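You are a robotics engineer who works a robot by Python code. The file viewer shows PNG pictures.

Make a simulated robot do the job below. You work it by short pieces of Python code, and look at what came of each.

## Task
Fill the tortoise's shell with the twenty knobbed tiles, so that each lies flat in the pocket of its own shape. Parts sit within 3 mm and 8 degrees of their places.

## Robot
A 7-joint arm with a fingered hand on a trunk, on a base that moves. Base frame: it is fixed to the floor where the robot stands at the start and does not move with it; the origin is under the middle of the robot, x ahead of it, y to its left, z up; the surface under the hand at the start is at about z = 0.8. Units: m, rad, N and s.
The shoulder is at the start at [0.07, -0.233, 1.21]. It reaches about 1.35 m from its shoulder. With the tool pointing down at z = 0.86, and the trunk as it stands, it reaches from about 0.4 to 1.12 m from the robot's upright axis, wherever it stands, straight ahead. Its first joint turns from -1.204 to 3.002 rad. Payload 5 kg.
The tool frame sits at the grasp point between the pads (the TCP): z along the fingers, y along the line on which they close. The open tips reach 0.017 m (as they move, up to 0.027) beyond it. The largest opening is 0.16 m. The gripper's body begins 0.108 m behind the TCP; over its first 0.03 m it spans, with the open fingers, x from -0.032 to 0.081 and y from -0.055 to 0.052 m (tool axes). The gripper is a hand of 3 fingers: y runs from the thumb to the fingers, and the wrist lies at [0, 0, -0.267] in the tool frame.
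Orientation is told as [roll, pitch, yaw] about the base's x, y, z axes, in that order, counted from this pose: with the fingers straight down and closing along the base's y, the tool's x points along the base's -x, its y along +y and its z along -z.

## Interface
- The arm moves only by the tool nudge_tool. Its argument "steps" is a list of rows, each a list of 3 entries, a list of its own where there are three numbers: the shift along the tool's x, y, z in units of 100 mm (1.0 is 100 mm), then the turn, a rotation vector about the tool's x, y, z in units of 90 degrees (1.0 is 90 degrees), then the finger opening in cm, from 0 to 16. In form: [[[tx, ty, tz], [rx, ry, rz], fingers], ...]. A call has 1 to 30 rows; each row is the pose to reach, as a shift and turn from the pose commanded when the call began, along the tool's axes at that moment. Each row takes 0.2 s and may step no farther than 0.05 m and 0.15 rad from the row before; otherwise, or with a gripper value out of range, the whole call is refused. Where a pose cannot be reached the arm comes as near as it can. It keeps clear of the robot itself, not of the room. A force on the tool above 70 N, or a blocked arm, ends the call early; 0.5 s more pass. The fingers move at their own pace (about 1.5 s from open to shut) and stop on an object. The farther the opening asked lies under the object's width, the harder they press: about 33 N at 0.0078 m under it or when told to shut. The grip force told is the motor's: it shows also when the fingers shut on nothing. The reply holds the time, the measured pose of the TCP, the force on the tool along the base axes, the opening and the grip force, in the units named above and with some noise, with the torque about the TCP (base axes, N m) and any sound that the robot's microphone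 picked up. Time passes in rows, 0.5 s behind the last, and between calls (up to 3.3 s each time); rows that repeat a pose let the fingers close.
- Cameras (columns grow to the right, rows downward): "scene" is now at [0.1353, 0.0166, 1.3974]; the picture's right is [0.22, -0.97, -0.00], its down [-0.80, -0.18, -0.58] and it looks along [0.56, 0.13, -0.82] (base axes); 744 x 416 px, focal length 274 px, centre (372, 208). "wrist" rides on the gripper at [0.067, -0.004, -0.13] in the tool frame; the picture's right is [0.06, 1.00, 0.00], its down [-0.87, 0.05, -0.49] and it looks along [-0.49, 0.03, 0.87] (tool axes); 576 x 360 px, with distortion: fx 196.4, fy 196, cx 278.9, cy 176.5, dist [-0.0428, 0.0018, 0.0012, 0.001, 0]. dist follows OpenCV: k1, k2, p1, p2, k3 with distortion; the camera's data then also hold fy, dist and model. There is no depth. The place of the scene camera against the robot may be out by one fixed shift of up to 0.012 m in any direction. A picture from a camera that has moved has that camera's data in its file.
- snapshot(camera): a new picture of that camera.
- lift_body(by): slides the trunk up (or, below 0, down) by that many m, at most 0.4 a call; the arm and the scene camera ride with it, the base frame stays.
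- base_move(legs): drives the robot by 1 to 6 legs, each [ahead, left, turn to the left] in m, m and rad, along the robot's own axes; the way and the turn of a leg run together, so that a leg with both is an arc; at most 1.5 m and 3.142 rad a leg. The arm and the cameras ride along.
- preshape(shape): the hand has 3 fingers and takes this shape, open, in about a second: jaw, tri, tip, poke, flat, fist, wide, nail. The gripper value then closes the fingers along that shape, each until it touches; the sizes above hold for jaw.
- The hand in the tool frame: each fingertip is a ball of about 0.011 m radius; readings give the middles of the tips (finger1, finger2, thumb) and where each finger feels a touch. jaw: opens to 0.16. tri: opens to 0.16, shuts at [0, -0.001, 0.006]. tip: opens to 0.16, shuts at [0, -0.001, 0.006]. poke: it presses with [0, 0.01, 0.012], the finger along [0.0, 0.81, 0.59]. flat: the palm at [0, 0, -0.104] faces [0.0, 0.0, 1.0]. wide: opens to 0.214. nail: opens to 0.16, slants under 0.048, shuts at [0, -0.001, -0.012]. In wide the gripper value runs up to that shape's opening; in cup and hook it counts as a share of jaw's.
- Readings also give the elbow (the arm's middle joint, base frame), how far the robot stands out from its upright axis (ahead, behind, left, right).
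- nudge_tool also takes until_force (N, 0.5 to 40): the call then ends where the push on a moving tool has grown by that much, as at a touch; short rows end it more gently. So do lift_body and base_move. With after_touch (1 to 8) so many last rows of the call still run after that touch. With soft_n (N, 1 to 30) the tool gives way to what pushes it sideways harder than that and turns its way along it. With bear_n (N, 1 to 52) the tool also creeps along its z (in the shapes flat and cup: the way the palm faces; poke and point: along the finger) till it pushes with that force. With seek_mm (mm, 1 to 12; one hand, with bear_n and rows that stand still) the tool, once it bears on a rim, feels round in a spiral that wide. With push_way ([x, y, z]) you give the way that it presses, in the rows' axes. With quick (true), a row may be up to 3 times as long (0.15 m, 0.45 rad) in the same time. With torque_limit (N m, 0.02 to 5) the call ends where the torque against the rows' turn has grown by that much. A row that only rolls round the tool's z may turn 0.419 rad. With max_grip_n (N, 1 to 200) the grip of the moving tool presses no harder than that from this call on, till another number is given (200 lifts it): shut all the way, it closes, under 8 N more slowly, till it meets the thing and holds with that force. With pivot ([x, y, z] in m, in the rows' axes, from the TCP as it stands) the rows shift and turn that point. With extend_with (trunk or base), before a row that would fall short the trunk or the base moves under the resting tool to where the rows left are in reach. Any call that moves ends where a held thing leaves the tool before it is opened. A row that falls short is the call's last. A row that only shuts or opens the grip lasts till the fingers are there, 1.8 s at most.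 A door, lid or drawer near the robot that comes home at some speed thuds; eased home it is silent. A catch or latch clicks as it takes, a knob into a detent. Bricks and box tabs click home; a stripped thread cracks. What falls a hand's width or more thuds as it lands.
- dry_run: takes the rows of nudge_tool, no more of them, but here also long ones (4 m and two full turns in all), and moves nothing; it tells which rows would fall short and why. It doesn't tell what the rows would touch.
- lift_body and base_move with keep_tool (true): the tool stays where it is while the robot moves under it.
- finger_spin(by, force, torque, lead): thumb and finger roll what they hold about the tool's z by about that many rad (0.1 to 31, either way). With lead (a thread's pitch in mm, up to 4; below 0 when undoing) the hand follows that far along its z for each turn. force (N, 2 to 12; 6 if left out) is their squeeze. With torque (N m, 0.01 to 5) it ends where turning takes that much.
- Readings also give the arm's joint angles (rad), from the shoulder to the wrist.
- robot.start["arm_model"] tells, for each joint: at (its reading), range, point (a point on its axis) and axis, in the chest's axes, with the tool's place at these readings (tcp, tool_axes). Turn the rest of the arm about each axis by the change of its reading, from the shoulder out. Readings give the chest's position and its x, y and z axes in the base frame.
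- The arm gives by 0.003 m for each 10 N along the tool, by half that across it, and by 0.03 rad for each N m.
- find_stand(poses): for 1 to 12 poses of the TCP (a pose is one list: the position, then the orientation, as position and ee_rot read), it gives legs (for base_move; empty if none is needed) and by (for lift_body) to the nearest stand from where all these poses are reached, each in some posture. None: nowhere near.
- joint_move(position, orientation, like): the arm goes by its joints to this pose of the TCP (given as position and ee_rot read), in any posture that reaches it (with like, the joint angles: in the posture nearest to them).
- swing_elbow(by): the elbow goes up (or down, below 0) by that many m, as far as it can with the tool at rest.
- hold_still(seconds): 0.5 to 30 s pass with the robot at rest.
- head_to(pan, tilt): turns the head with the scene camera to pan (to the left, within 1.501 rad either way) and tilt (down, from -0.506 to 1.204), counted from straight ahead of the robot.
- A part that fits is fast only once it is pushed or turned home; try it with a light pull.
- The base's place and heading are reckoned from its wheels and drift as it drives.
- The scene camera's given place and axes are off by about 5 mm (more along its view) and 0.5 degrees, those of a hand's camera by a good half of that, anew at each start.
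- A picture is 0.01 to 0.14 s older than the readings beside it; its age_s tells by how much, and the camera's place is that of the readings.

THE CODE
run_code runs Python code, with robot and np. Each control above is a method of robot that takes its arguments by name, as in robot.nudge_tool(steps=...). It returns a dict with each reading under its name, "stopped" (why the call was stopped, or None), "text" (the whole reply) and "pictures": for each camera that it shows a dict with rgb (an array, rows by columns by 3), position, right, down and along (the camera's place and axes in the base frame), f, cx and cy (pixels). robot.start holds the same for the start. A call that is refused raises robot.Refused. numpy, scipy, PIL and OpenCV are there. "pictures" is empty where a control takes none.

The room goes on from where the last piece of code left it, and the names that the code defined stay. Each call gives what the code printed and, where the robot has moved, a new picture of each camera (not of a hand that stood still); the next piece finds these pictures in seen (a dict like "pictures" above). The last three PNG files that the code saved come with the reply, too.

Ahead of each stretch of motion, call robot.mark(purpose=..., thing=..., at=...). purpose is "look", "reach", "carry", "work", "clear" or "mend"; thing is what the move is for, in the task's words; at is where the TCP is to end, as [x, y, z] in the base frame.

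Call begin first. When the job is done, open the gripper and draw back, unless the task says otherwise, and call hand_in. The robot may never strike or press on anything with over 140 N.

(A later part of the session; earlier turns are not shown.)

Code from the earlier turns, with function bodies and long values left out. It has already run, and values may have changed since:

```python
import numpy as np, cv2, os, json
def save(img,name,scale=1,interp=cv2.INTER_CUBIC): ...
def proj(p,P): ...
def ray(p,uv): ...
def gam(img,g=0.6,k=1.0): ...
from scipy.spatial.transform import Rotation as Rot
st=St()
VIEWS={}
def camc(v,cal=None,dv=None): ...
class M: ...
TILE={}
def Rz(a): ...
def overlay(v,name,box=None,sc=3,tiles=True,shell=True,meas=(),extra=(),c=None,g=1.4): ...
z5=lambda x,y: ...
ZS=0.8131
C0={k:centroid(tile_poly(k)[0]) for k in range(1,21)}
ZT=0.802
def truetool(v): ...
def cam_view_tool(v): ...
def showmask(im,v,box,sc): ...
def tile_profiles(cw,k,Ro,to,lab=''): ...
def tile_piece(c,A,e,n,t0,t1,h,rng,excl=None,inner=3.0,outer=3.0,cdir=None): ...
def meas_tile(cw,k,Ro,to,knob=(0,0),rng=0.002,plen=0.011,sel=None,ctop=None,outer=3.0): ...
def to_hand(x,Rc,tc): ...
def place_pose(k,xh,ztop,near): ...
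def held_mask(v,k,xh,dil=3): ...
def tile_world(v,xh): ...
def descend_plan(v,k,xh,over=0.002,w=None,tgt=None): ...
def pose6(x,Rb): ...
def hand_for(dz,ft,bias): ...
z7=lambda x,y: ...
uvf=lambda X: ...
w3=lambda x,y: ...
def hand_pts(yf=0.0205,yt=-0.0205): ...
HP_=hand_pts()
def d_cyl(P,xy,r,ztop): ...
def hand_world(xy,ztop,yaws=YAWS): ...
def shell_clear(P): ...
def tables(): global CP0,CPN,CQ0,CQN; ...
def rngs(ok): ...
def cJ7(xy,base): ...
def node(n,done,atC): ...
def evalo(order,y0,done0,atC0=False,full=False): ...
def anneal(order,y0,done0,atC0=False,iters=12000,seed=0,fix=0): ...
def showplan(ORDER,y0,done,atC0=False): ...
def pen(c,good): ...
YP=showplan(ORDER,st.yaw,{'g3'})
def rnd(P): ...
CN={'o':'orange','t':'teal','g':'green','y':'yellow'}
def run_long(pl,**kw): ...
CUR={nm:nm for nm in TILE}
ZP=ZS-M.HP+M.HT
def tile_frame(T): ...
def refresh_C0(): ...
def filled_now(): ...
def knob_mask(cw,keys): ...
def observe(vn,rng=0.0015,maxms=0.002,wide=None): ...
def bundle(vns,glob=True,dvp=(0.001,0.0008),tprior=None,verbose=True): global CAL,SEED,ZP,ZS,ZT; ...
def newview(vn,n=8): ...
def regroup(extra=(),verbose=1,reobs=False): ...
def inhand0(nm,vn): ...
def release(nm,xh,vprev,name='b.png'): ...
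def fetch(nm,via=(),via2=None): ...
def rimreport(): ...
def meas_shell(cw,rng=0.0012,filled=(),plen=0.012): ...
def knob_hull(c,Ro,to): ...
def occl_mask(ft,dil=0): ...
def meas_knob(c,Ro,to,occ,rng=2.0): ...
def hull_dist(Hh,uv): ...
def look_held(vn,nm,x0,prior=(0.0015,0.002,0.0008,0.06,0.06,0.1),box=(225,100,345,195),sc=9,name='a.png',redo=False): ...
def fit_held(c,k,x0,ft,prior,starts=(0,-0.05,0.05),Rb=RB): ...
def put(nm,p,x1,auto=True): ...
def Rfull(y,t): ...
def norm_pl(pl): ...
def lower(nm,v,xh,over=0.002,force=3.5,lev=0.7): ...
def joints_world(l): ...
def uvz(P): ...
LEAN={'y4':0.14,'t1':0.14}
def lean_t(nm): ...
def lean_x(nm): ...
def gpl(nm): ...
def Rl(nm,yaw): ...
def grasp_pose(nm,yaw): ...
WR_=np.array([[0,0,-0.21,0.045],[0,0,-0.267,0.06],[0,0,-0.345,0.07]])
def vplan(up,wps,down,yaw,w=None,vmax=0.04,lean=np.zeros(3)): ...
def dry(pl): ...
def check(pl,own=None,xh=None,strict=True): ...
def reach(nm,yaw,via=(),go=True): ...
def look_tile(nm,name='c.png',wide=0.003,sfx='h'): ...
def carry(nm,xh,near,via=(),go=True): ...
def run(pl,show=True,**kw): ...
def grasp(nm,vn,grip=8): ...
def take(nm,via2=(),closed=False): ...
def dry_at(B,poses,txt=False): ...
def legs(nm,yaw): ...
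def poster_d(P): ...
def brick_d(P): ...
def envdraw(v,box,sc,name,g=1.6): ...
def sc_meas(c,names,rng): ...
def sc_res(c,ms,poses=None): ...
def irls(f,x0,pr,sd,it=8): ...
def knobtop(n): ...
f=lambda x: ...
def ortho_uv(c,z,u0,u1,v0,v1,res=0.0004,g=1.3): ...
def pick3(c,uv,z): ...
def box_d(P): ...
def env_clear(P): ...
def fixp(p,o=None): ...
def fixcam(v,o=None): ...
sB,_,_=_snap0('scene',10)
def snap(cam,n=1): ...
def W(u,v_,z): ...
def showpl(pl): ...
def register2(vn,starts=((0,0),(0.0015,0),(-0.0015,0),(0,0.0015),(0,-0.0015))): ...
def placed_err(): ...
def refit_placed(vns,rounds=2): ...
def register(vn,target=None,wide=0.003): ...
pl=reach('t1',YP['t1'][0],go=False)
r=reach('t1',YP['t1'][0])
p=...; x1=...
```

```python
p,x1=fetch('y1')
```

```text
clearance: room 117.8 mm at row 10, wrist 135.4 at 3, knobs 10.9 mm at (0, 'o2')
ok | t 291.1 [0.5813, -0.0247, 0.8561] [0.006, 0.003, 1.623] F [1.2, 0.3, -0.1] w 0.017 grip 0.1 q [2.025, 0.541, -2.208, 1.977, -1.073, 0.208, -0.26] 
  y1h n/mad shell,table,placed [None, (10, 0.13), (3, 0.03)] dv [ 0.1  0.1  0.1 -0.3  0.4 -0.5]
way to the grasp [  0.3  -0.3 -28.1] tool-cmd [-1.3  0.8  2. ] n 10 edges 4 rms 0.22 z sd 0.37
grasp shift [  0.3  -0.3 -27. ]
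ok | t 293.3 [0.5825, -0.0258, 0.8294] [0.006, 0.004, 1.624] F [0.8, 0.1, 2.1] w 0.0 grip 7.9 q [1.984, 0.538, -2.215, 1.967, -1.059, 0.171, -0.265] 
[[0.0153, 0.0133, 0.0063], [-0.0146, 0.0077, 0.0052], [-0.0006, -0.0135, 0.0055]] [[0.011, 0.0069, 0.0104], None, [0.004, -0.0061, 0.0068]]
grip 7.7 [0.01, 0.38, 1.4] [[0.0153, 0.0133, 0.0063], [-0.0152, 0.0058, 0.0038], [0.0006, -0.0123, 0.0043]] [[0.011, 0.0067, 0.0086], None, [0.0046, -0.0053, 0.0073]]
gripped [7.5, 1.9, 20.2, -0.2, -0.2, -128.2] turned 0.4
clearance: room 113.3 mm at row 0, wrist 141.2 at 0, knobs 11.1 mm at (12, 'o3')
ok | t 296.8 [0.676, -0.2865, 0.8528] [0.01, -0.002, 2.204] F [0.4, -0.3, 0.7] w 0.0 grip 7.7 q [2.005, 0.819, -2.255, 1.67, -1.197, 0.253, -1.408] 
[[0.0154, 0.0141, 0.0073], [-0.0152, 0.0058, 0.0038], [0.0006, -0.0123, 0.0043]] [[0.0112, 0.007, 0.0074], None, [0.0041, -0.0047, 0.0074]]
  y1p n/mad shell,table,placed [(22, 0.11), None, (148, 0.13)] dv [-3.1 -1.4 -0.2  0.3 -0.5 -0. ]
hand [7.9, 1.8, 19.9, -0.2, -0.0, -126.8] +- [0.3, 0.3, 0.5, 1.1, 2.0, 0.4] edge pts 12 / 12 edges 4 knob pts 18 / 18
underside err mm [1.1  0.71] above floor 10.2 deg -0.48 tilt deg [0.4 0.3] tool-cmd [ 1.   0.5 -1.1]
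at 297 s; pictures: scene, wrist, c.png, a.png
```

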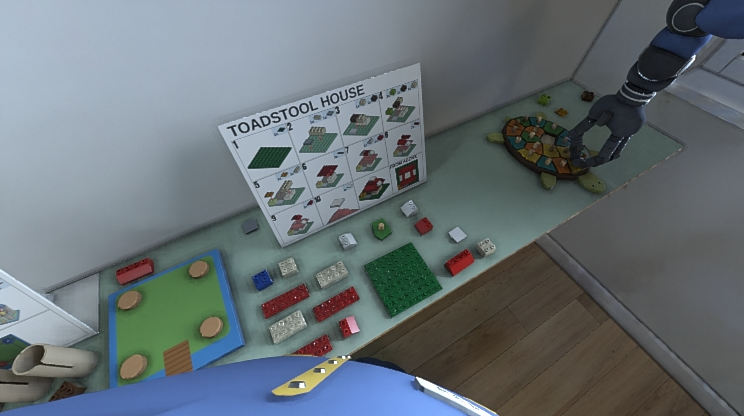

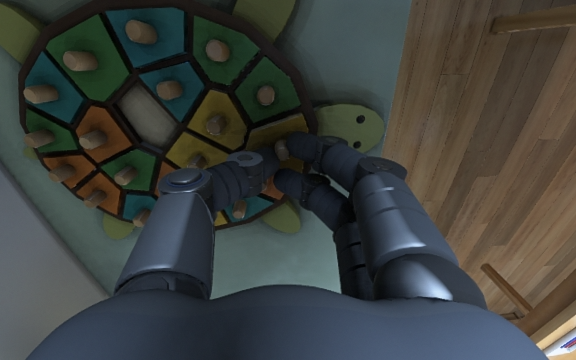

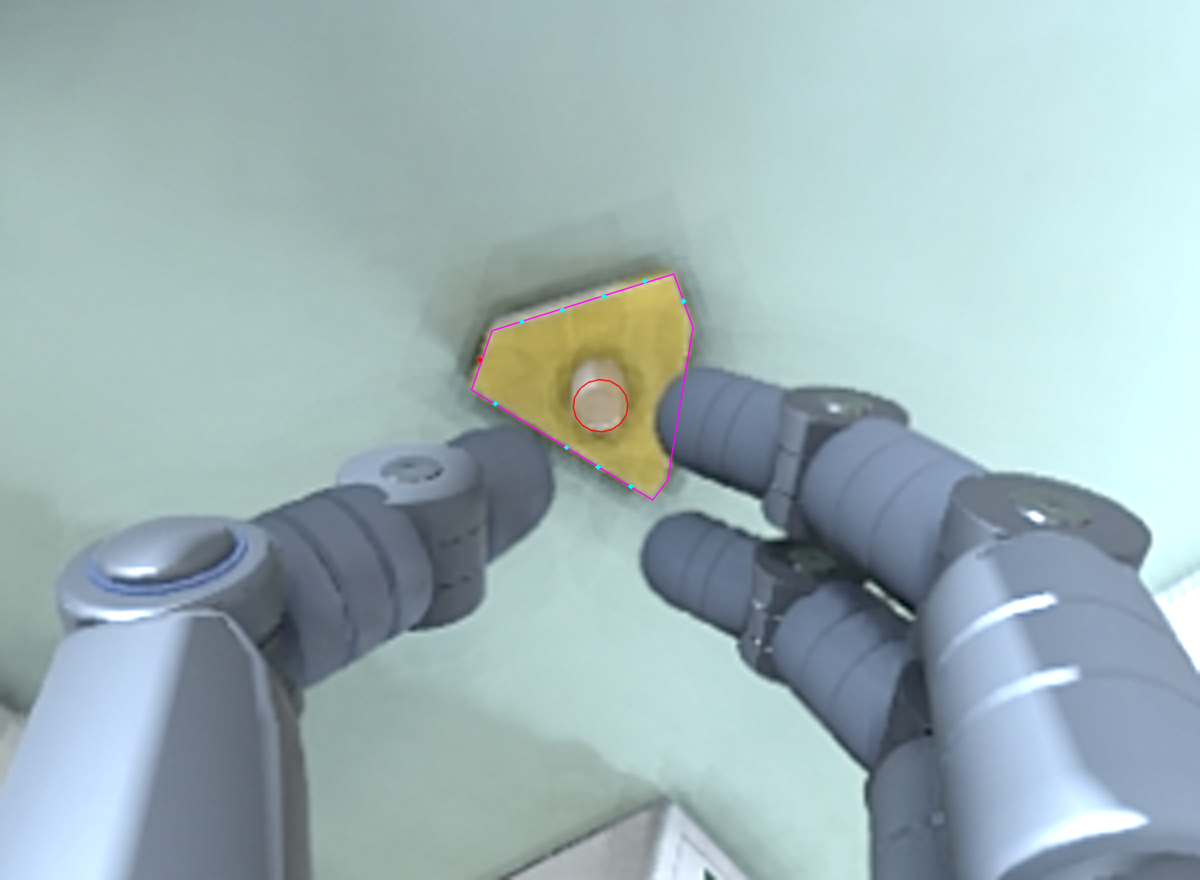

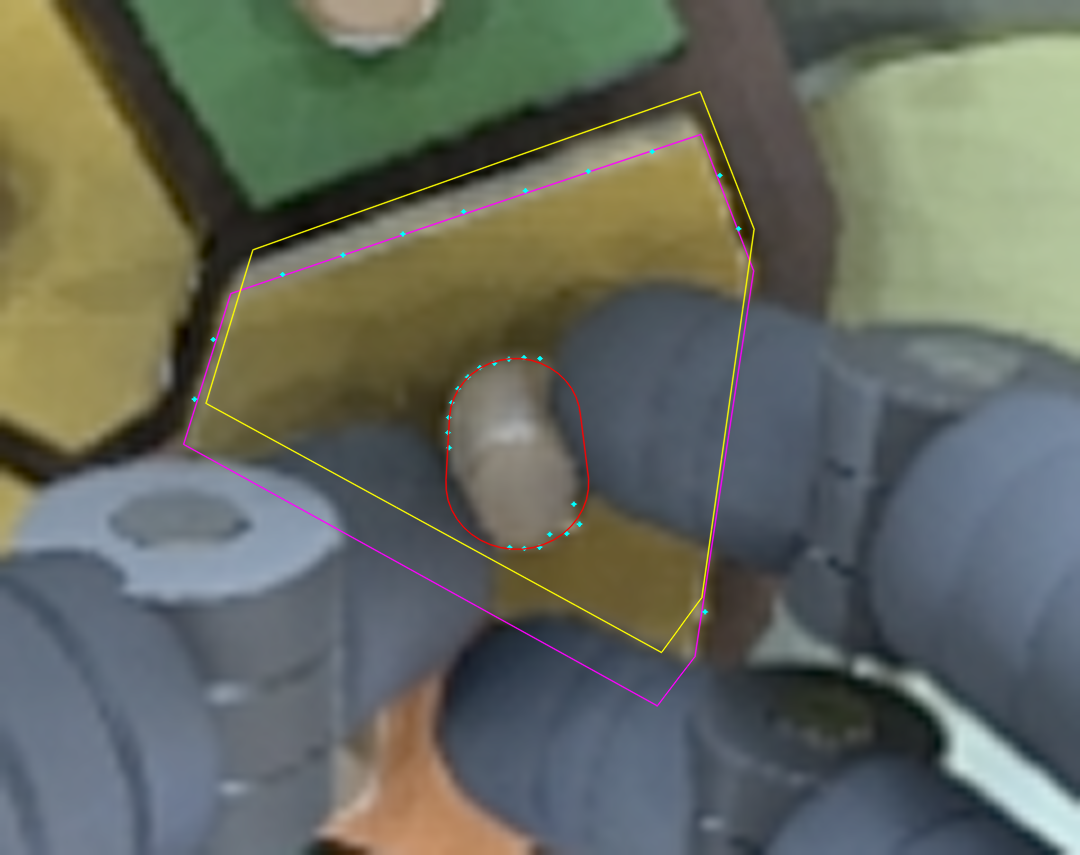

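```python
ok,q,x3=put('y1',p,x1)
```

```text
stopped in row 10: the force on the tool | t 300.1 [0.675, -0.2859, 0.8419] [0.01, -0.002, 2.204] F [-0.1, -1.1, 1.0] w 0.0 grip 8.0 q [1.991, 0.822, -2.255, 1.67, -1.189, 0.241, -1.407] 
expected z 0.842 [[0.0113, 0.0065, 0.0076], None, [0.0049, -0.0051, 0.0069]]
  y1d n/mad shell,table,placed [(20, 0.14), None, (141, 0.12)] dv [-2.6 -0.5 -1.7  0.  -0.5 -1.6]
hand [7.8, 2.4, 19.6, -3.0, 1.2, -125.5] +- [0.3, 0.3, 0.5, 1.1, 2.0, 0.4] edge pts 10 / 12 edges 4 knob pts 17 / 17
underside err mm [0.68 0.02] above floor 0.5 deg 0.91 tilt deg [-2.7 -0.3] tool-cmd [0.9 0.1 0.3]
corners above floor mm [-0.8 -0.8  0.1  0.6  1.8  1.7]
ok | t 301.3 [0.6749, -0.2858, 0.8418] [0.008, -0.002, 2.204] F [0.0, 0.4, -0.8] w 0.018 grip 0.2 q [1.99, 0.822, -2.255, 1.67, -1.189, 0.241, -1.407] 
[[0.0147, 0.0201, 0.0072], [-0.0152, 0.0178, 0.006], [-0.0002, -0.0209, 0.0052]] None
  y1r n/mad shell,table,placed [(22, 0.14), None, (139, 0.11)] dv [-2.5 -0.1 -1.5  0.2 -0.4 -1.6]
placed: err mm [-0.2  0.7  0.2] tilt,turn deg [-2.1 -2.  -1.9] n 11
at 301 s; pictures: scene, wrist, a.png, b.png
```

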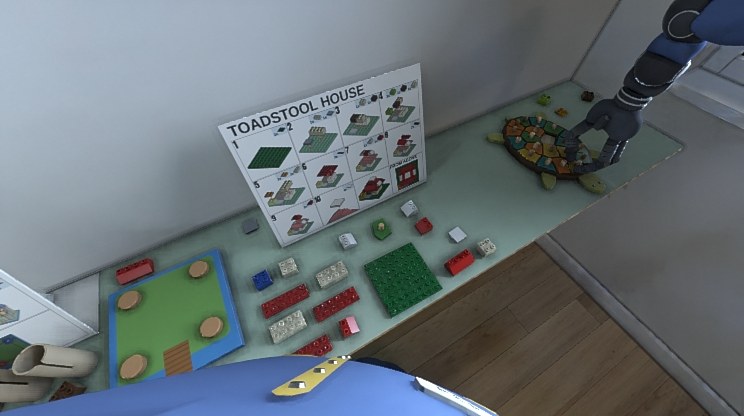

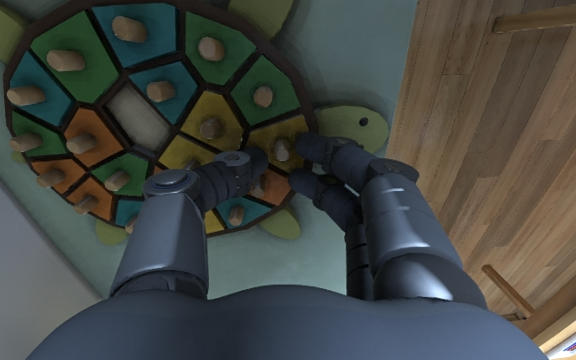

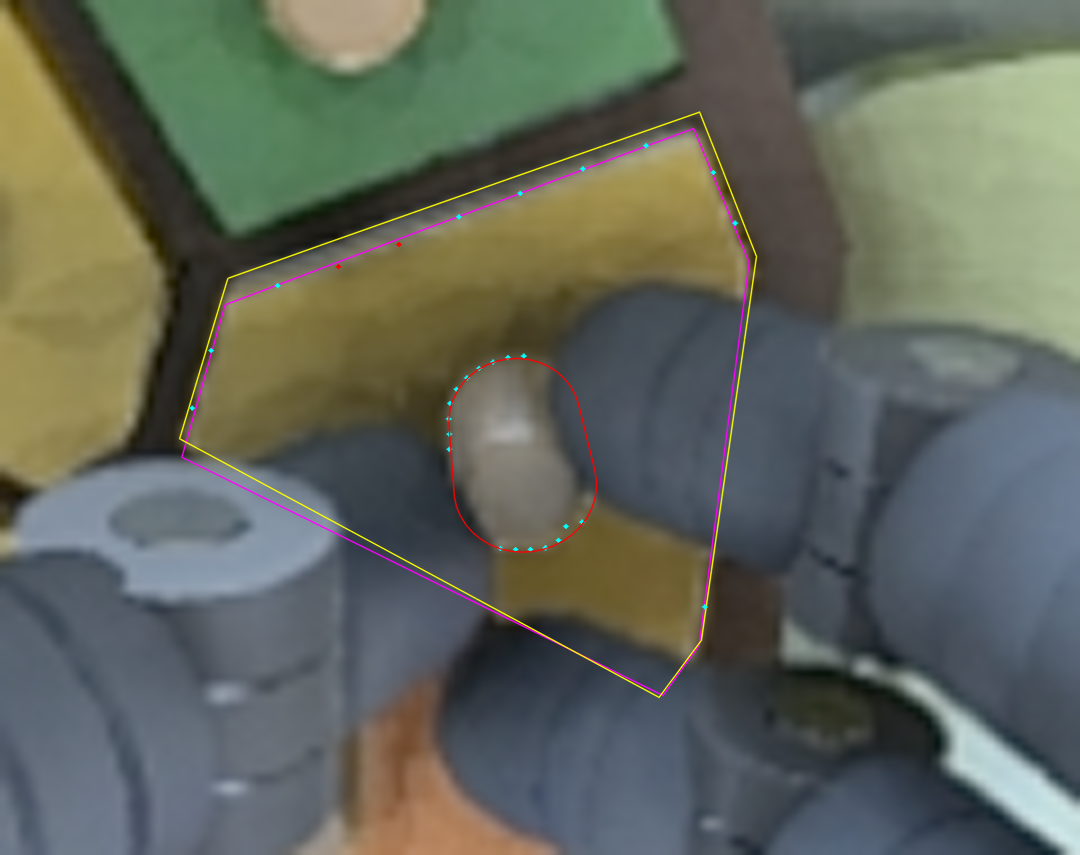

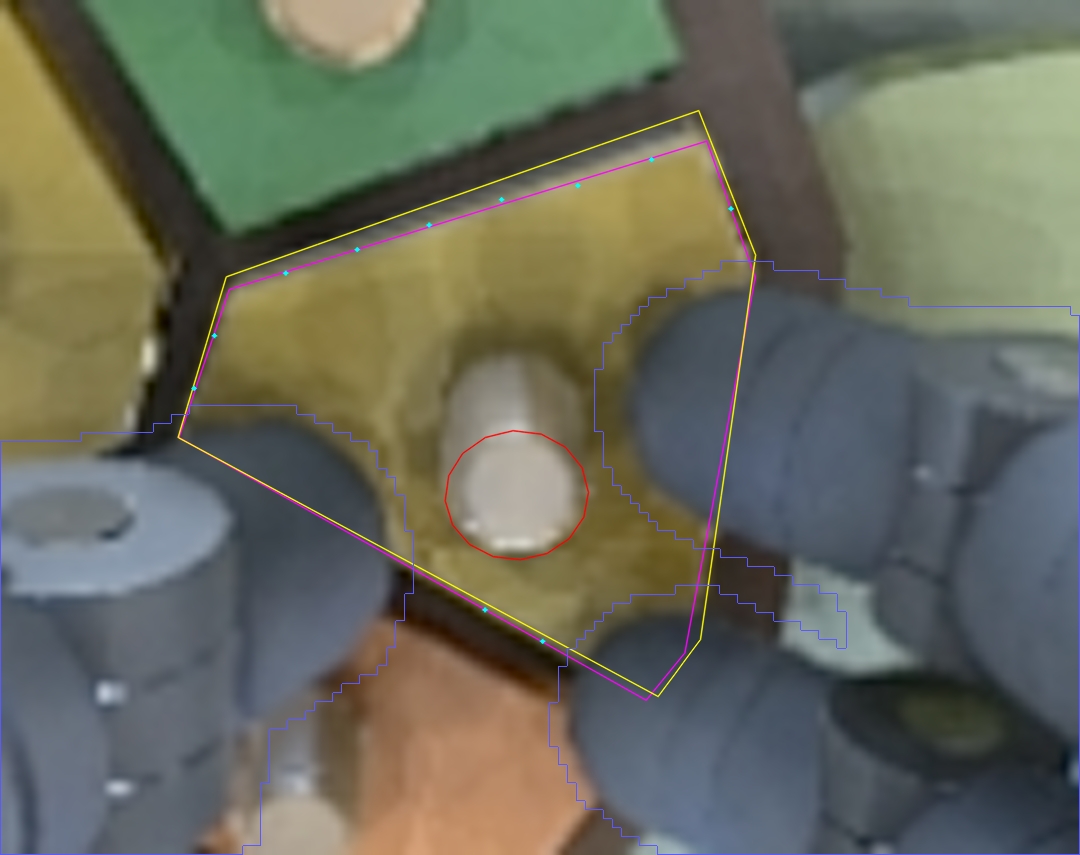

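```python
pl=reach('g4',YP['g4'][0],go=False);print(min((poster_d(HP_[:,:3]@Rfull(e[1],e[3]).T+e[0])-HP_[:,3]).min() for e in pl))
p,x1=fetch('g4',via2=[W(0.28,0.385,0.893)])
```

```text
clearance: room 40.3 mm at row 19, wrist 114.2 at 19, knobs 9.6 mm at (0, 'o3')
0.040267559496756714
clearance: room 40.3 mm at row 19, wrist 114.2 at 19, knobs 9.6 mm at (0, 'o3')
ok | t 305.8 [0.3538, 0.2014, 0.8539] [0.001, -0.008, 2.722] F [-0.6, -0.2, 0.0] w 0.0181 grip 0.0 q [1.927, 0.176, -1.918, 2.283, -1.133, 0.093, -0.656] 
  g4h n/mad shell,table,placed [None, (10, 0.1), None] dv [ 0.3  0.1  0.1  0.   1.1 -2. ]
way to the grasp [ -0.1   1.3 -28.6] tool-cmd [-1.5  1.1  2.7] n 10 edges 4 rms 0.15 z sd 0.67
grasp shift [ -0.1   1.3 -27.3]
ok | t 307.5 [0.3534, 0.2035, 0.8286] [0.006, -0.005, 2.722] F [-0.3, -0.1, 3.4] w 0.002 grip 0.0 q [1.89, 0.159, -1.957, 2.267, -1.119, 0.042, -0.665] 
[[0.0147, 0.014, 0.0074], [-0.0151, 0.0117, 0.0055], [0.0002, -0.0145, 0.0054]] [[0.0144, 0.0097, 0.0152], None, [0.0055, -0.0057, 0.0056]]
grip 8.3 [-0.12, -0.12, 2.74] [[0.0147, 0.014, 0.0074], [-0.0152, 0.0086, 0.0054], [0.0005, -0.013, 0.0054]] [[0.0115, 0.0072, 0.0109], None, [0.005, -0.006, 0.0054]]
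gripped [8.4, -0.4, 20.7, 0.2, -0.2, -98.9] turned 0.3
clearance: room 27.8 mm at row 0, wrist 107.2 at 0, knobs 11.8 mm at (21, 'o1')
ok | t 312.9 [0.7811, -0.2271, 0.8499] [0.008, 0.0, 1.691] F [0.2, -0.1, -0.1] w 0.0006 grip 8.4 q [1.895, 0.62, -2.189, 1.379, -1.21, 0.333, -0.953] 
[[0.0147, 0.014, 0.0074], [-0.0152, 0.0064, 0.004], [0.0004, -0.0116, 0.0047]] [[0.0115, 0.0053, 0.0068], None, [0.0054, -0.0059, 0.007]]
  g4p n/mad shell,table,placed [(23, 0.12), None, (130, 0.16)] dv [-1.6 -1.3 -0.3 -0.1  0.2 -0.7]
hand [8.5, 0.5, 19.9, 0.6, 1.5, -96.1] +- [0.3, 0.3, 0.5, 1.5, 2.1, 0.4] edge pts 11 / 11 edges 3 knob pts 17 / 17
underside err mm [ 0.67 -2.45] above floor 7.0 deg 0.78 tilt deg [0.9 1.8] tool-cmd [ 1.6 -2.  -4.3]
at 313 s; pictures: scene, wrist, c.png, a.png
```

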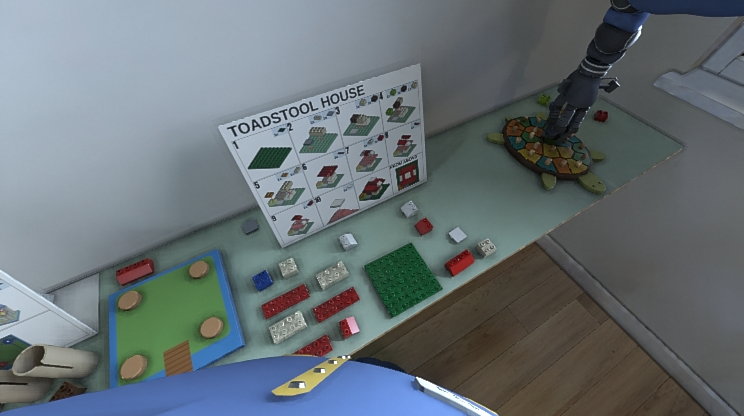

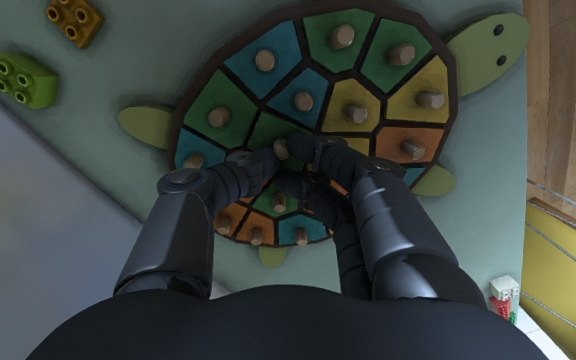

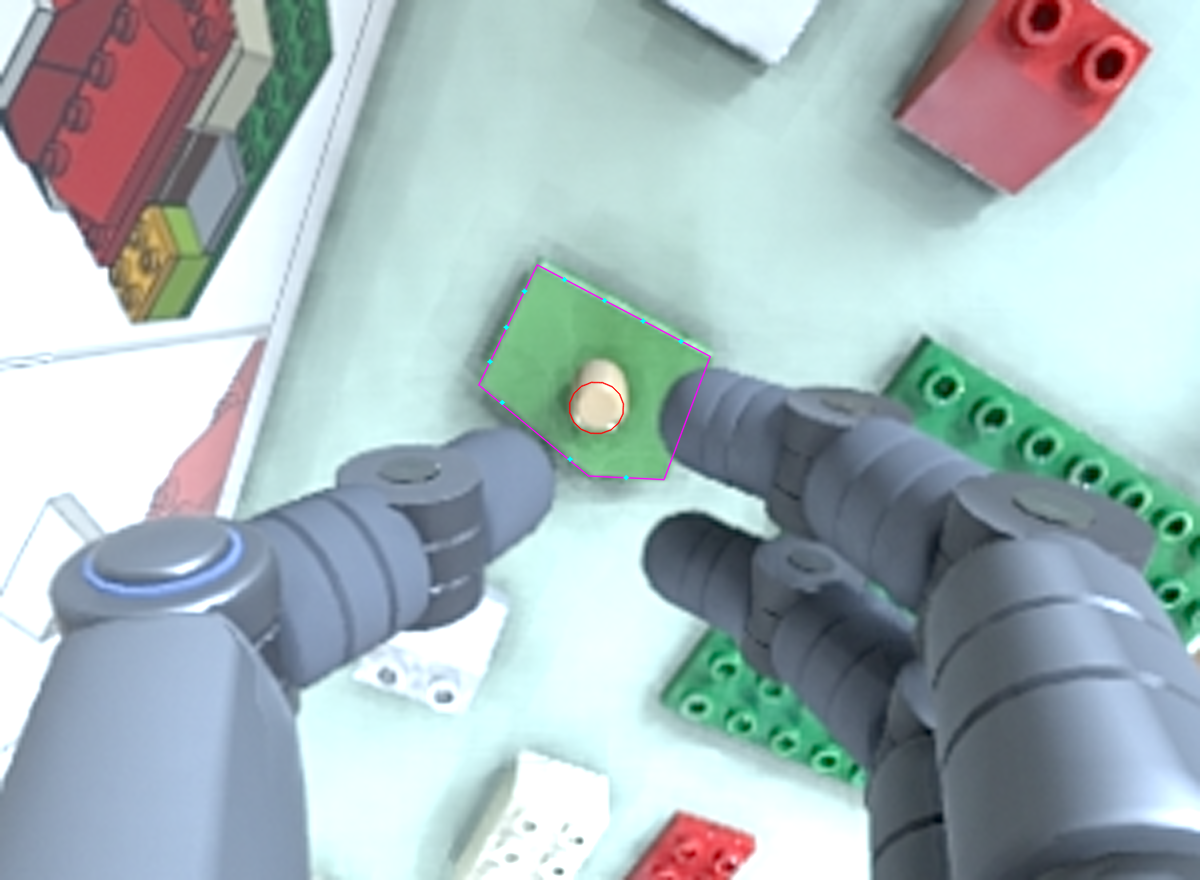

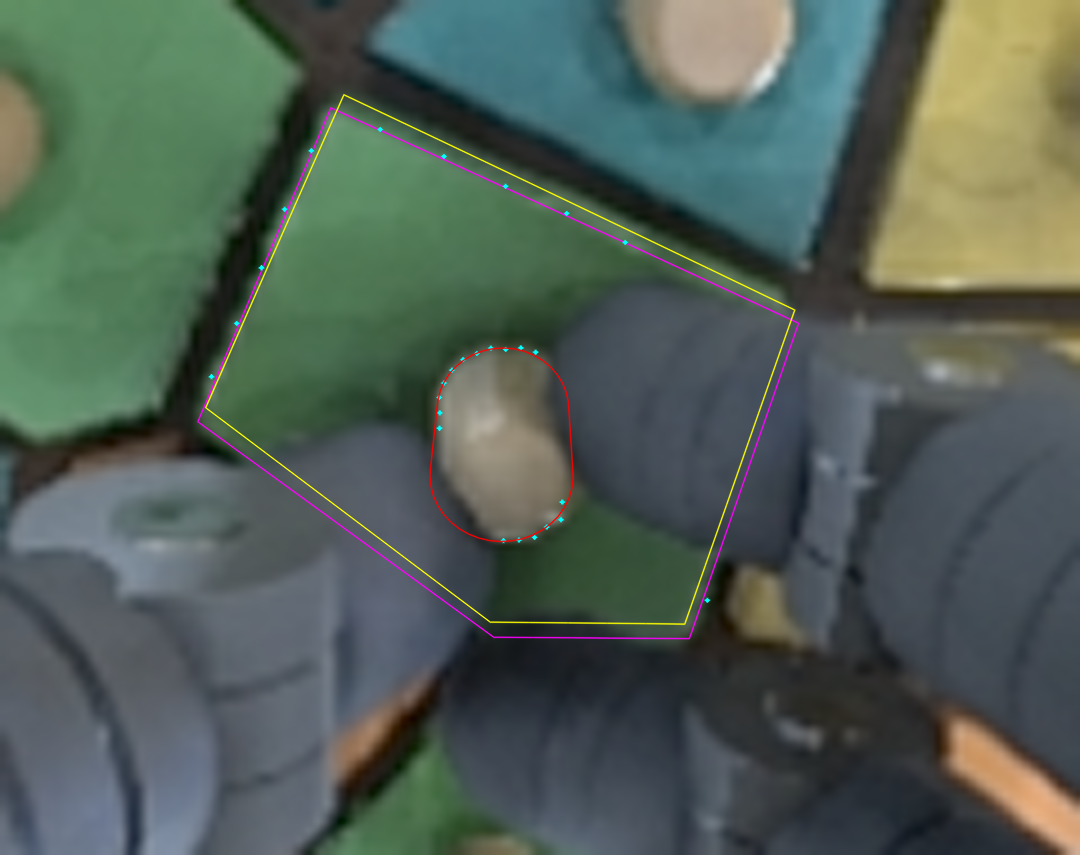

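```python
def lower(nm,v,xh,over=0.002,force=3.5,lev=0.7):
    k=TILE[nm]['k'];tw,a,Rw=tile_world(v,xh);Rc,tc=truetool(v);st.p=tc.copy()
    rv=np.cross(Rw[:,2],[0,0,1.]);rv=rv*lev if np.linalg.norm(rv)>0.035 else rv*0
    Q=Rz(-a)@Rot.from_rotvec(rv).as_matrix();ref=tw-Rw[:,2]*M.HT*0.75
    d=np.r_[C0[k],ref[2]]+Q@(tc-ref)-tc;drop=tw[2]-ZP;gap=max(tw[2]-M.HT-ZS,0.001)
    zs=[0,0,gap*0.35]+list(np.arange(gap*0.35+0.0013,drop+over+0.0007,0.0014))
    t0=st.tilt.copy();rv2=Rz(-a)@rv
    pl=[(st.p+d*f_-[0,0,z],st.yaw-a*f_,st.w,t0+rv2*f_) for z,f_ in zip(zs,[0.6]+[1]*30)]
    robot.mark(purpose='carry',thing='%s tile into its pocket'%CN[nm[0]],at=rnd(st.p+d-[0,0,drop]))
    r=run(pl,until_force=force);print('expected z',round(tc[2]+d[2]-drop,4),r.get('touch'));return r
ok,q,x3=put('g4',p,x1)
```

```text
stopped in row 9: the force on the tool  | t 315.9 [0.7808, -0.2237, 0.8421] [0.009, 0.0, 1.68] F [0.3, 0.8, 0.9] w 0.0 grip 7.7 q [1.885, 0.62, -2.183, 1.381, -1.206, 0.326, -0.941] 
expected z 0.842 [[0.0112, 0.0059, 0.0069], None, [0.005, -0.0056, 0.0065]]
  g4d n/mad shell,table,placed [(22, 0.09), None, (131, 0.13)] dv [-1.4 -0.3  0.1 -0.  -0.2 -0.6]
hand [8.7, 0.3, 19.6, 1.4, 1.9, -96.2] +- [0.3, 0.2, 0.5, 1.2, 2.0, 0.3] edge pts 11 / 11 edges 3 knob pts 19 / 19
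underside err mm [-0.4   0.15] above floor 0.3 deg 0.18 tilt deg [1.7 2.2] tool-cmd [ 1.3 -0.7 -0. ]
corners above floor mm [ 1.6  0.7 -0.7 -0.5  0.2]
ok | t 317.1 [0.7807, -0.2238, 0.8421] [0.009, 0.0, 1.68] F [-0.7, -0.6, 0.2] w 0.0181 grip 0.0 q [1.885, 0.62, -2.183, 1.381, -1.204, 0.326, -0.941] 
[[0.0149, 0.0202, 0.0074], [-0.0152, 0.0189, 0.006], [-0.0006, -0.0209, 0.005]] None
  g4r n/mad shell,table,placed [(25, 0.14), None, (142, 0.15)] dv [-1.4 -0.3  0.5  0.1 -0.2 -0.7]
placed: err mm [-0.3  0.3  0. ] tilt,turn deg [ 0.1 -0.2 -0.3] n 11
at 317 s; pictures: scene, wrist, a.png, b.png
```

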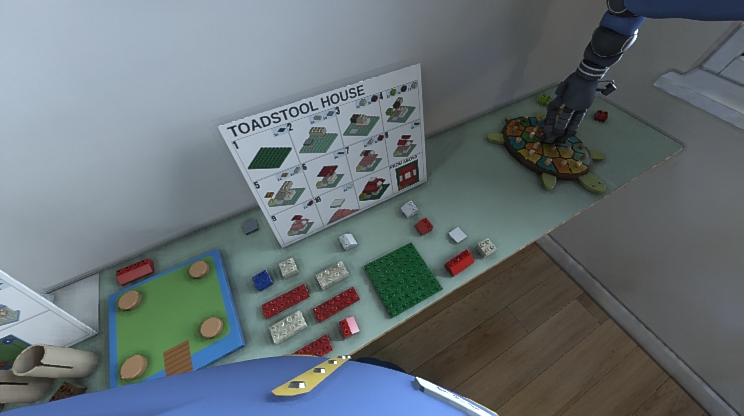

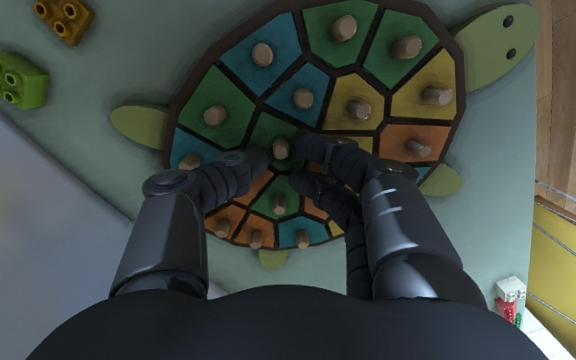

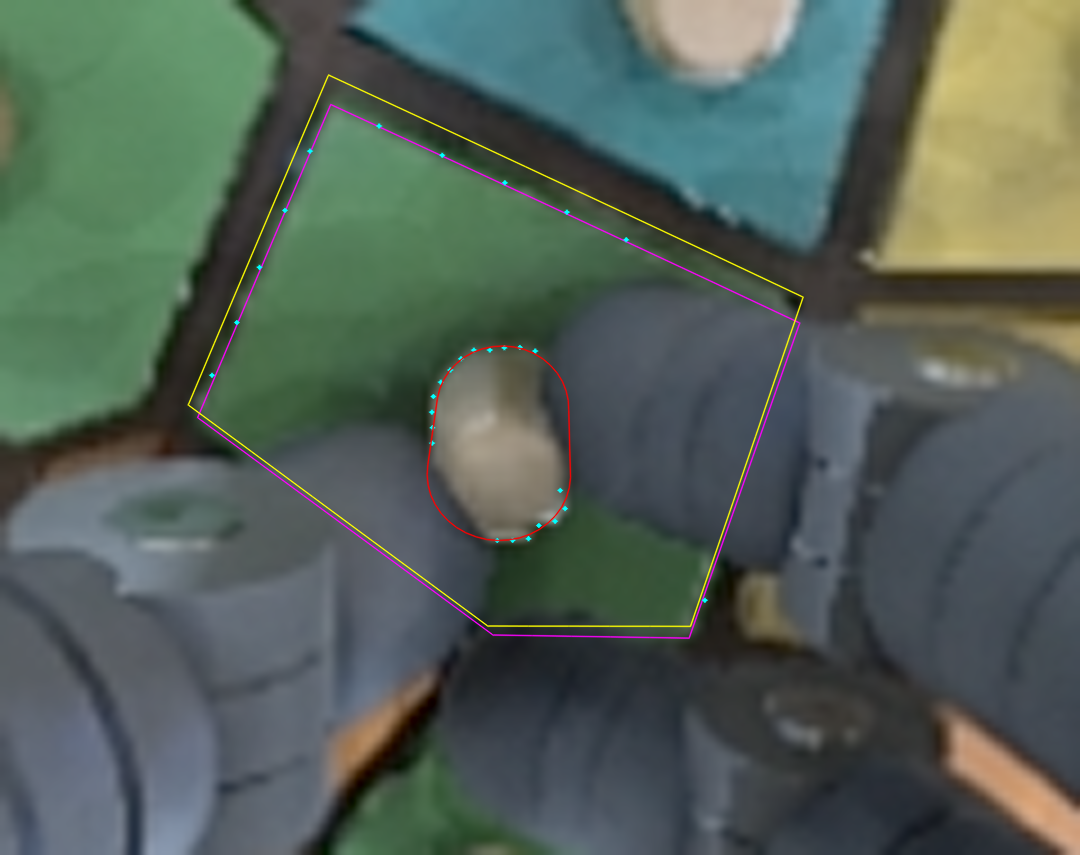

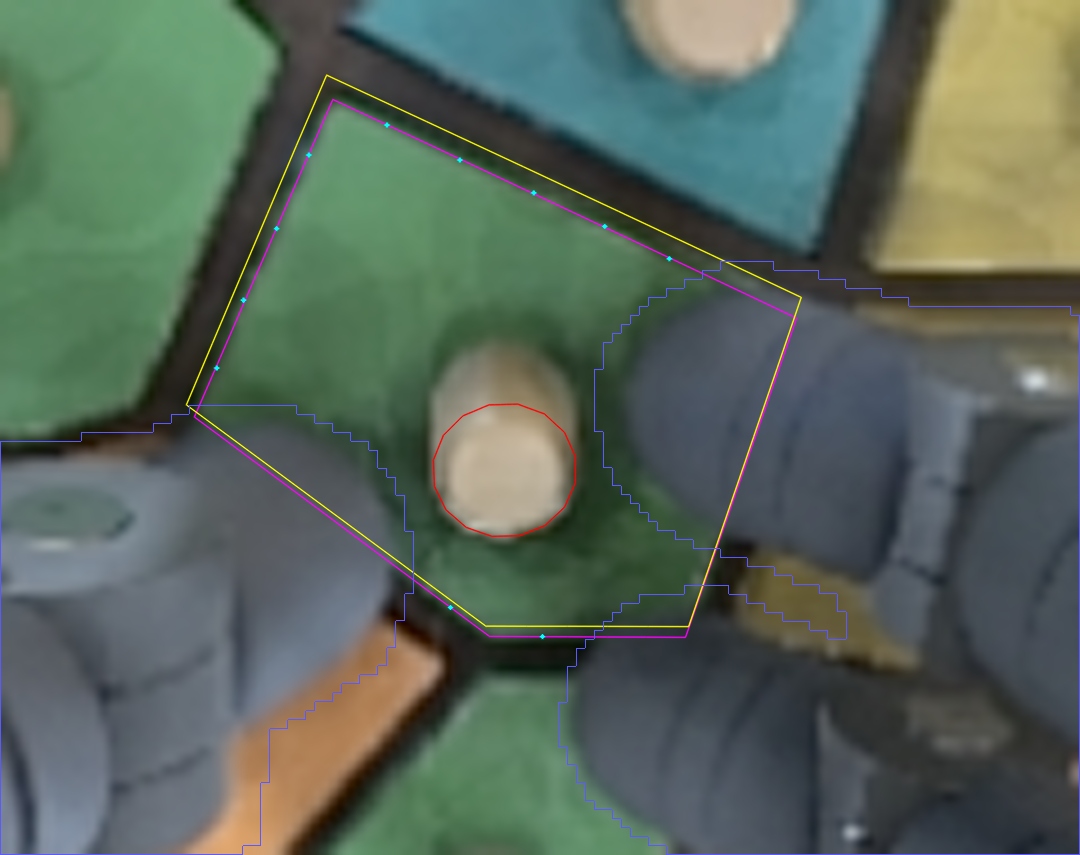

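```python
E=np.r_[st.p[:2]+[-0.055,0.075],0.965]
pl=vplan(0.045,[np.r_[st.p[:2],0.91],E],0.0,st.yaw,13.0);check(pl);print([(e[0].round(3).tolist(),e[2]) for e in pl],uvz(E))
if dry(pl):
    robot.mark(purpose='clear',thing='filled tortoise shell',at=rnd(E));r=run(pl+pl[-1:])
    v=newview('fin',10);save(gam(np.clip(cv2.resize(v['f32'][0:260,130:450],None,fx=4,fy=4,interpolation=cv2.INTER_CUBIC),0,255),0.7,1.5),'a.png')
```

```text
clearance: room 133.6 mm at row 8, wrist 126.5 at 8, knobs 9.3 mm at (0, 'o1')
[([0.782, -0.224, 0.851], 1.8), ([0.782, -0.224, 0.868], 1.8), ([0.78, -0.221, 0.898], 13.0), ([0.767, -0.204, 0.925], 13.0), ([0.749, -0.179, 0.943], 13.0), ([0.737, -0.164, 0.955], 13.0), ([0.732, -0.156, 0.96], 13.0), ([0.729, -0.152, 0.963], 13.0), ([0.727, -0.149, 0.965], 13.0)] [[0.598 0.439 0.965]]
ok | t 319.4 [0.7273, -0.1488, 0.9658] [0.009, 0.002, 1.68] F [0.3, -0.6, 0.2] w 0.128 grip 0.1 q [2.068, 0.602, -2.164, 1.583, -1.278, 0.4, -0.764]
at 319 s; pictures: scene, wrist, a.png
```

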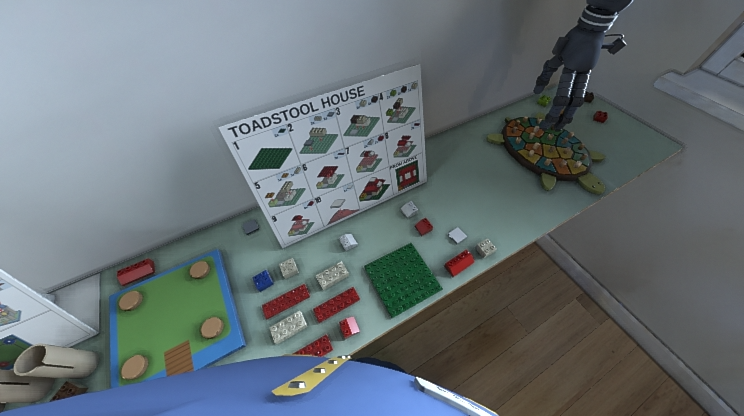

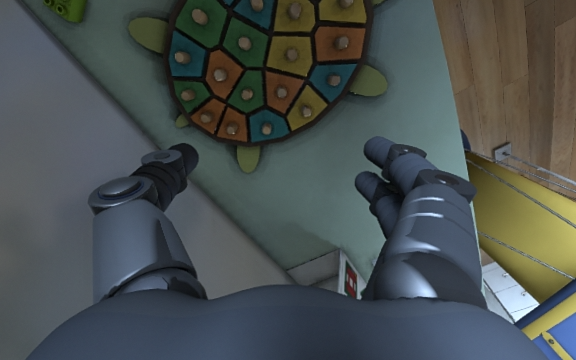

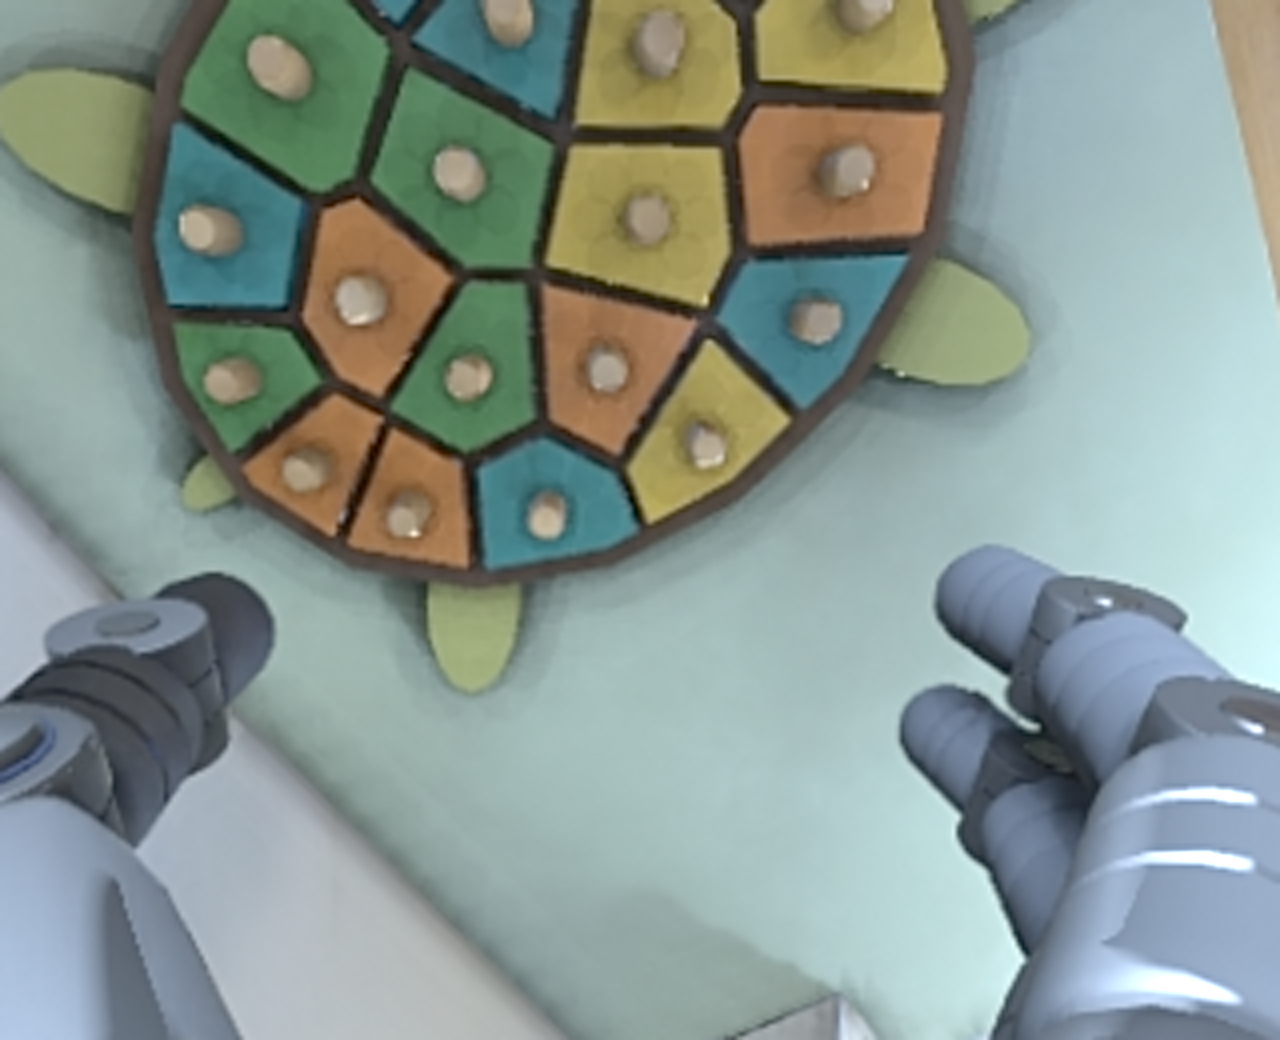

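```python
v=VIEWS['fin'];v['mask']=np.zeros_like(v['mask']);v['mask'][135:]|=True;v['mask'][135:175,205:355]=False;register('fin')
late=['t3p','t3r','t1p','t1r','y1p','y1r','g4p','g4r','fin'];refit_placed(['y2r','g2p','g2r']+late,3);placed_err()
out={}
for nm,T in TILE.items():
    k=T['k'];key=CUR[nm];x0=np.r_[C0[k],ZP,0,0,0];x=np.r_[T['xy'],ZP,0,0,T['th']]
    def pose(x): return Rot.from_rotvec([x[3],x[4],0]).as_matrix()@Rz(x[5]),x[:3]
    for rng in (0.002,0.0013):
        obs=[];ht=M.HT;M.HT=ZP-ZS+0.001
        try:
            for vn in ['g2p','g2r']+late:
                vv=VIEWS[vn]
                if key not in vv['objs']: continue
                c=camc(vv);c['mask']=vv['mask']|knob_mask(c,vv['objs']);uv=proj(c,x[:3])
                if not(-20<uv[0]<596 and -20<uv[1]<380): continue
                ms=[m for m in meas_tile(c,k,*pose(x),rng=rng,outer=1.8) if m['ms']<0.002 and m['sd']<0.6*m['ms']]
                if ms: obs.append((c['position'],ray(c,np.array([m['uv'] for m in ms])),np.array([m['n'] for m in ms]),np.array([m['A'] for m in ms]),np.array([np.hypot(m['sd'],0.0002) for m in ms])))
        finally: M.HT=ht
        def f(x):
            Ro,to=pose(x);r=[]
            for pc,d,N,A,_ in obs: o=Ro.T@(pc-to);dd=d@Ro;X=o[:2]-dd[:,:2]*(o[2]/dd[:,2:3]);r.append(((X-A)*N).sum(1))
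            return np.concatenate(r)
        x,sg,r_=irls(f,x0,np.array([0.003,0.003,0.003,0.1,0.1,0.1]),np.concatenate([o[4] for o in obs]))
    e=x-x0;out[nm]=e;print('%s pocket %2d views %d pts %3d  offset %.1f mm  height %+.1f(%.1f) mm  tilt %.1f(%.1f) deg  turn %+.1f deg  mad %.2f'%(nm,k,len(obs),len(r_),np.linalg.norm(e[:2])*1000,e[2]*1000,sg[2]*1000,np.degrees(np.linalg.norm(e[3:5])),np.degrees(sg[3:5].max()),np.degrees(e[5]),np.median(abs(r_))*1480))
overlay(VIEWS['fin'],'a.png',(150,0,400,160),5,True,False,g=1.5);overlay(VIEWS['g4r'],'b.png',(150,0,480,260),4,True,False,g=1.6)
s,_,_=snap('scene',8);save(np.vstack([gam(np.clip(cv2.resize(a['f32'][80:370,100:640],None,fx=2.2,fy=2.2,interpolation=cv2.INTER_CUBIC),0,255),0.7,1.3) for a in (sB,s)]),'c.png')
```

```text
fin n/mad shell,table,placed [(30, 0.24), None, (191, 0.12)] dv [ 0.5 -1.1 -0.3 -0.5 -1.3  0.3]
  y2r n/mad shell,table,placed [(27, 0.14), None, (118, 0.16)] dv [-0.6  0.8  0.4 -0.4 -1.  -0.4]
  g2p n/mad shell,table,placed [(29, 0.11), None, (124, 0.15)] dv [-1.5 -2.8 -1.5 -0.9  1.  -1.2]
  g2r n/mad shell,table,placed [(18, 0.18), None, (134, 0.15)] dv [-2.8 -2.2 -0.7 -3.   0.9 -1. ]
  t3p n/mad shell,table,placed [(21, 0.08), None, (111, 0.18)] dv [-2.4 -0.2 -0.  -0.1  1.3  0.9]
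  t3r n/mad shell,table,placed [(24, 0.09), None, (120, 0.17)] dv [-2.2  1.5  1.2 -1.4  0.4 -0.2]
  t1p n/mad shell,table,placed [(16, 0.08), (11, 0.04), (93, 0.12)] dv [-3.  -2.4 -0.7 -1.4  0.3 -0.8]
  t1r n/mad shell,table,placed [(20, 0.09), (10, 0.08), (105, 0.13)] dv [-3.1 -2.3 -2.2 -0.4 -0.3 -1.1]
  y1p n/mad shell,table,placed [(21, 0.13), None, (149, 0.12)] dv [-3.7 -1.7  0.   0.2 -0.4 -0.1]
  y1r n/mad shell,table,placed [(22, 0.17), None, (153, 0.13)] dv [-2.7 -0.4 -1.4  0.1 -0.4 -1.7]
  g4p n/mad shell,table,placed [(23, 0.16), None, (129, 0.16)] dv [-2.2 -1.7  0.  -0.2  0.3 -0.6]
  g4r n/mad shell,table,placed [(24, 0.15), None, (156, 0.15)] dv [-1.9 -0.6  0.7  0.  -0.  -0.6]
  fin n/mad shell,table,placed [(28, 0.14), None, (190, 0.15)] dv [ 0.8 -1.6  0.4 -0.5 -1.4  0.4]
{'o1': ([-0.5, 0.6], np.float64(0.4)), 't1': ([-0.6, 0.4], np.float64(0.4)), 't2': ([0.6, -0.1], np.float64(1.1)), 't3': ([0.0, -0.0], np.float64(-1.2)), 'g1': ([0.8, -0.0], np.float64(0.2)), 'y1': ([0.3, 0.0], np.float64(-0.8)), 'o2': ([0.1, -0.3], np.float64(0.2)), 'y2': ([0.1, 0.3], np.float64(0.5)), 't4': ([-0.2, 0.4], np.float64(-1.1)), 'o3': ([-0.5, 0.2], np.float64(0.1)), 'y3': ([0.4, 0.3], np.float64(0.4)), 'g2': ([0.0, 0.0], np.float64(-1.6)), 'g3': ([0.0, 0.6], np.float64(0.3)), 'o4': ([0.3, 0.6], np.float64(-0.7)), 't5': ([0.4, -0.7], np.float64(0.1)), 'o5': ([0.3, -0.4], np.float64(0.5)), 'y4': ([0.1, -0.0], np.float64(-0.7)), 'g4': ([-0.3, 0.5], np.float64(-0.5)), 'g5': ([-0.0, -0.8], np.float64(0.0)), 'g6': ([-0.3, -0.3], np.float64(1.5))}
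o1 pocket 14 views 9 pts  82  offset 0.8 mm  height -0.0(0.1) mm  tilt 0.5(0.3) deg  turn +0.4 deg  mad 0.13
t1 pocket 11 views 6 pts  50  offset 0.8 mm  height -0.2(0.1) mm  tilt 0.4(0.3) deg  turn +0.6 deg  mad 0.17
t2 pocket  4 views 8 pts  69  offset 0.7 mm  height -0.0(0.1) mm  tilt 0.6(0.4) deg  turn +1.0 deg  mad 0.06
t3 pocket 16 views 8 pts  67  offset 0.1 mm  height +0.1(0.1) mm  tilt 0.8(0.5) deg  turn -1.2 deg  mad 0.10
g1 pocket 20 views 11 pts 110  offset 0.8 mm  height -0.1(0.1) mm  tilt 0.3(0.2) deg  turn +0.2 deg  mad 0.15
y1 pocket  7 views 4 pts  41  offset 0.2 mm  height -0.3(0.2) mm  tilt 0.7(0.4) deg  turn -1.0 deg  mad 0.09
o2 pocket 12 views 10 pts  97  offset 0.3 mm  height -0.2(0.1) mm  tilt 0.7(0.4) deg  turn +0.1 deg  mad 0.15
y2 pocket 17 views 9 pts  94  offset 0.4 mm  height +0.1(0.1) mm  tilt 1.9(0.3) deg  turn +0.3 deg  mad 0.14
t4 pocket  9 views 6 pts  49  offset 0.4 mm  height +0.2(0.1) mm  tilt 0.7(0.3) deg  turn -1.2 deg  mad 0.15
o3 pocket  8 views 9 pts  68  offset 0.6 mm  height -0.1(0.1) mm  tilt 0.2(0.3) deg  turn +0.1 deg  mad 0.17
y3 pocket 10 views 10 pts  75  offset 0.5 mm  height -0.1(0.1) mm  tilt 0.4(0.3) deg  turn +0.4 deg  mad 0.11
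g2 pocket  1 views 5 pts  31  offset 0.2 mm  height -0.0(0.1) mm  tilt 0.8(0.5) deg  turn -1.6 deg  mad 0.10
g3 pocket  3 views 11 pts 115  offset 0.6 mm  height +0.1(0.1) mm  tilt 0.3(0.1) deg  turn +0.4 deg  mad 0.08
o4 pocket 13 views 10 pts  68  offset 0.7 mm  height -0.1(0.1) mm  tilt 0.5(0.7) deg  turn -0.8 deg  mad 0.19
t5 pocket  2 views 9 pts  69  offset 0.9 mm  height -0.2(0.1) mm  tilt 0.5(0.2) deg  turn +0.3 deg  mad 0.12
o5 pocket 19 views 9 pts  94  offset 0.5 mm  height -0.2(0.1) mm  tilt 0.8(0.3) deg  turn +0.5 deg  mad 0.14
y4 pocket 18 views 11 pts  99  offset 0.1 mm  height -0.1(0.1) mm  tilt 0.3(0.2) deg  turn -0.7 deg  mad 0.09
g4 pocket 15 views 2 pts  20  offset 0.5 mm  height -0.6(0.8) mm  tilt 0.8(2.2) deg  turn -0.5 deg  mad 0.10
g5 pocket  5 views 8 pts  70  offset 0.9 mm  height -0.1(0.1) mm  tilt 0.5(0.4) deg  turn +0.0 deg  mad 0.11
g6 pocket  6 views 8 pts  90  offset 0.5 mm  height -0.3(0.1) mm  tilt 0.5(0.4) deg  turn +1.6 deg  mad 0.10
at 319 s; pictures: a.png, b.png, c.png
```

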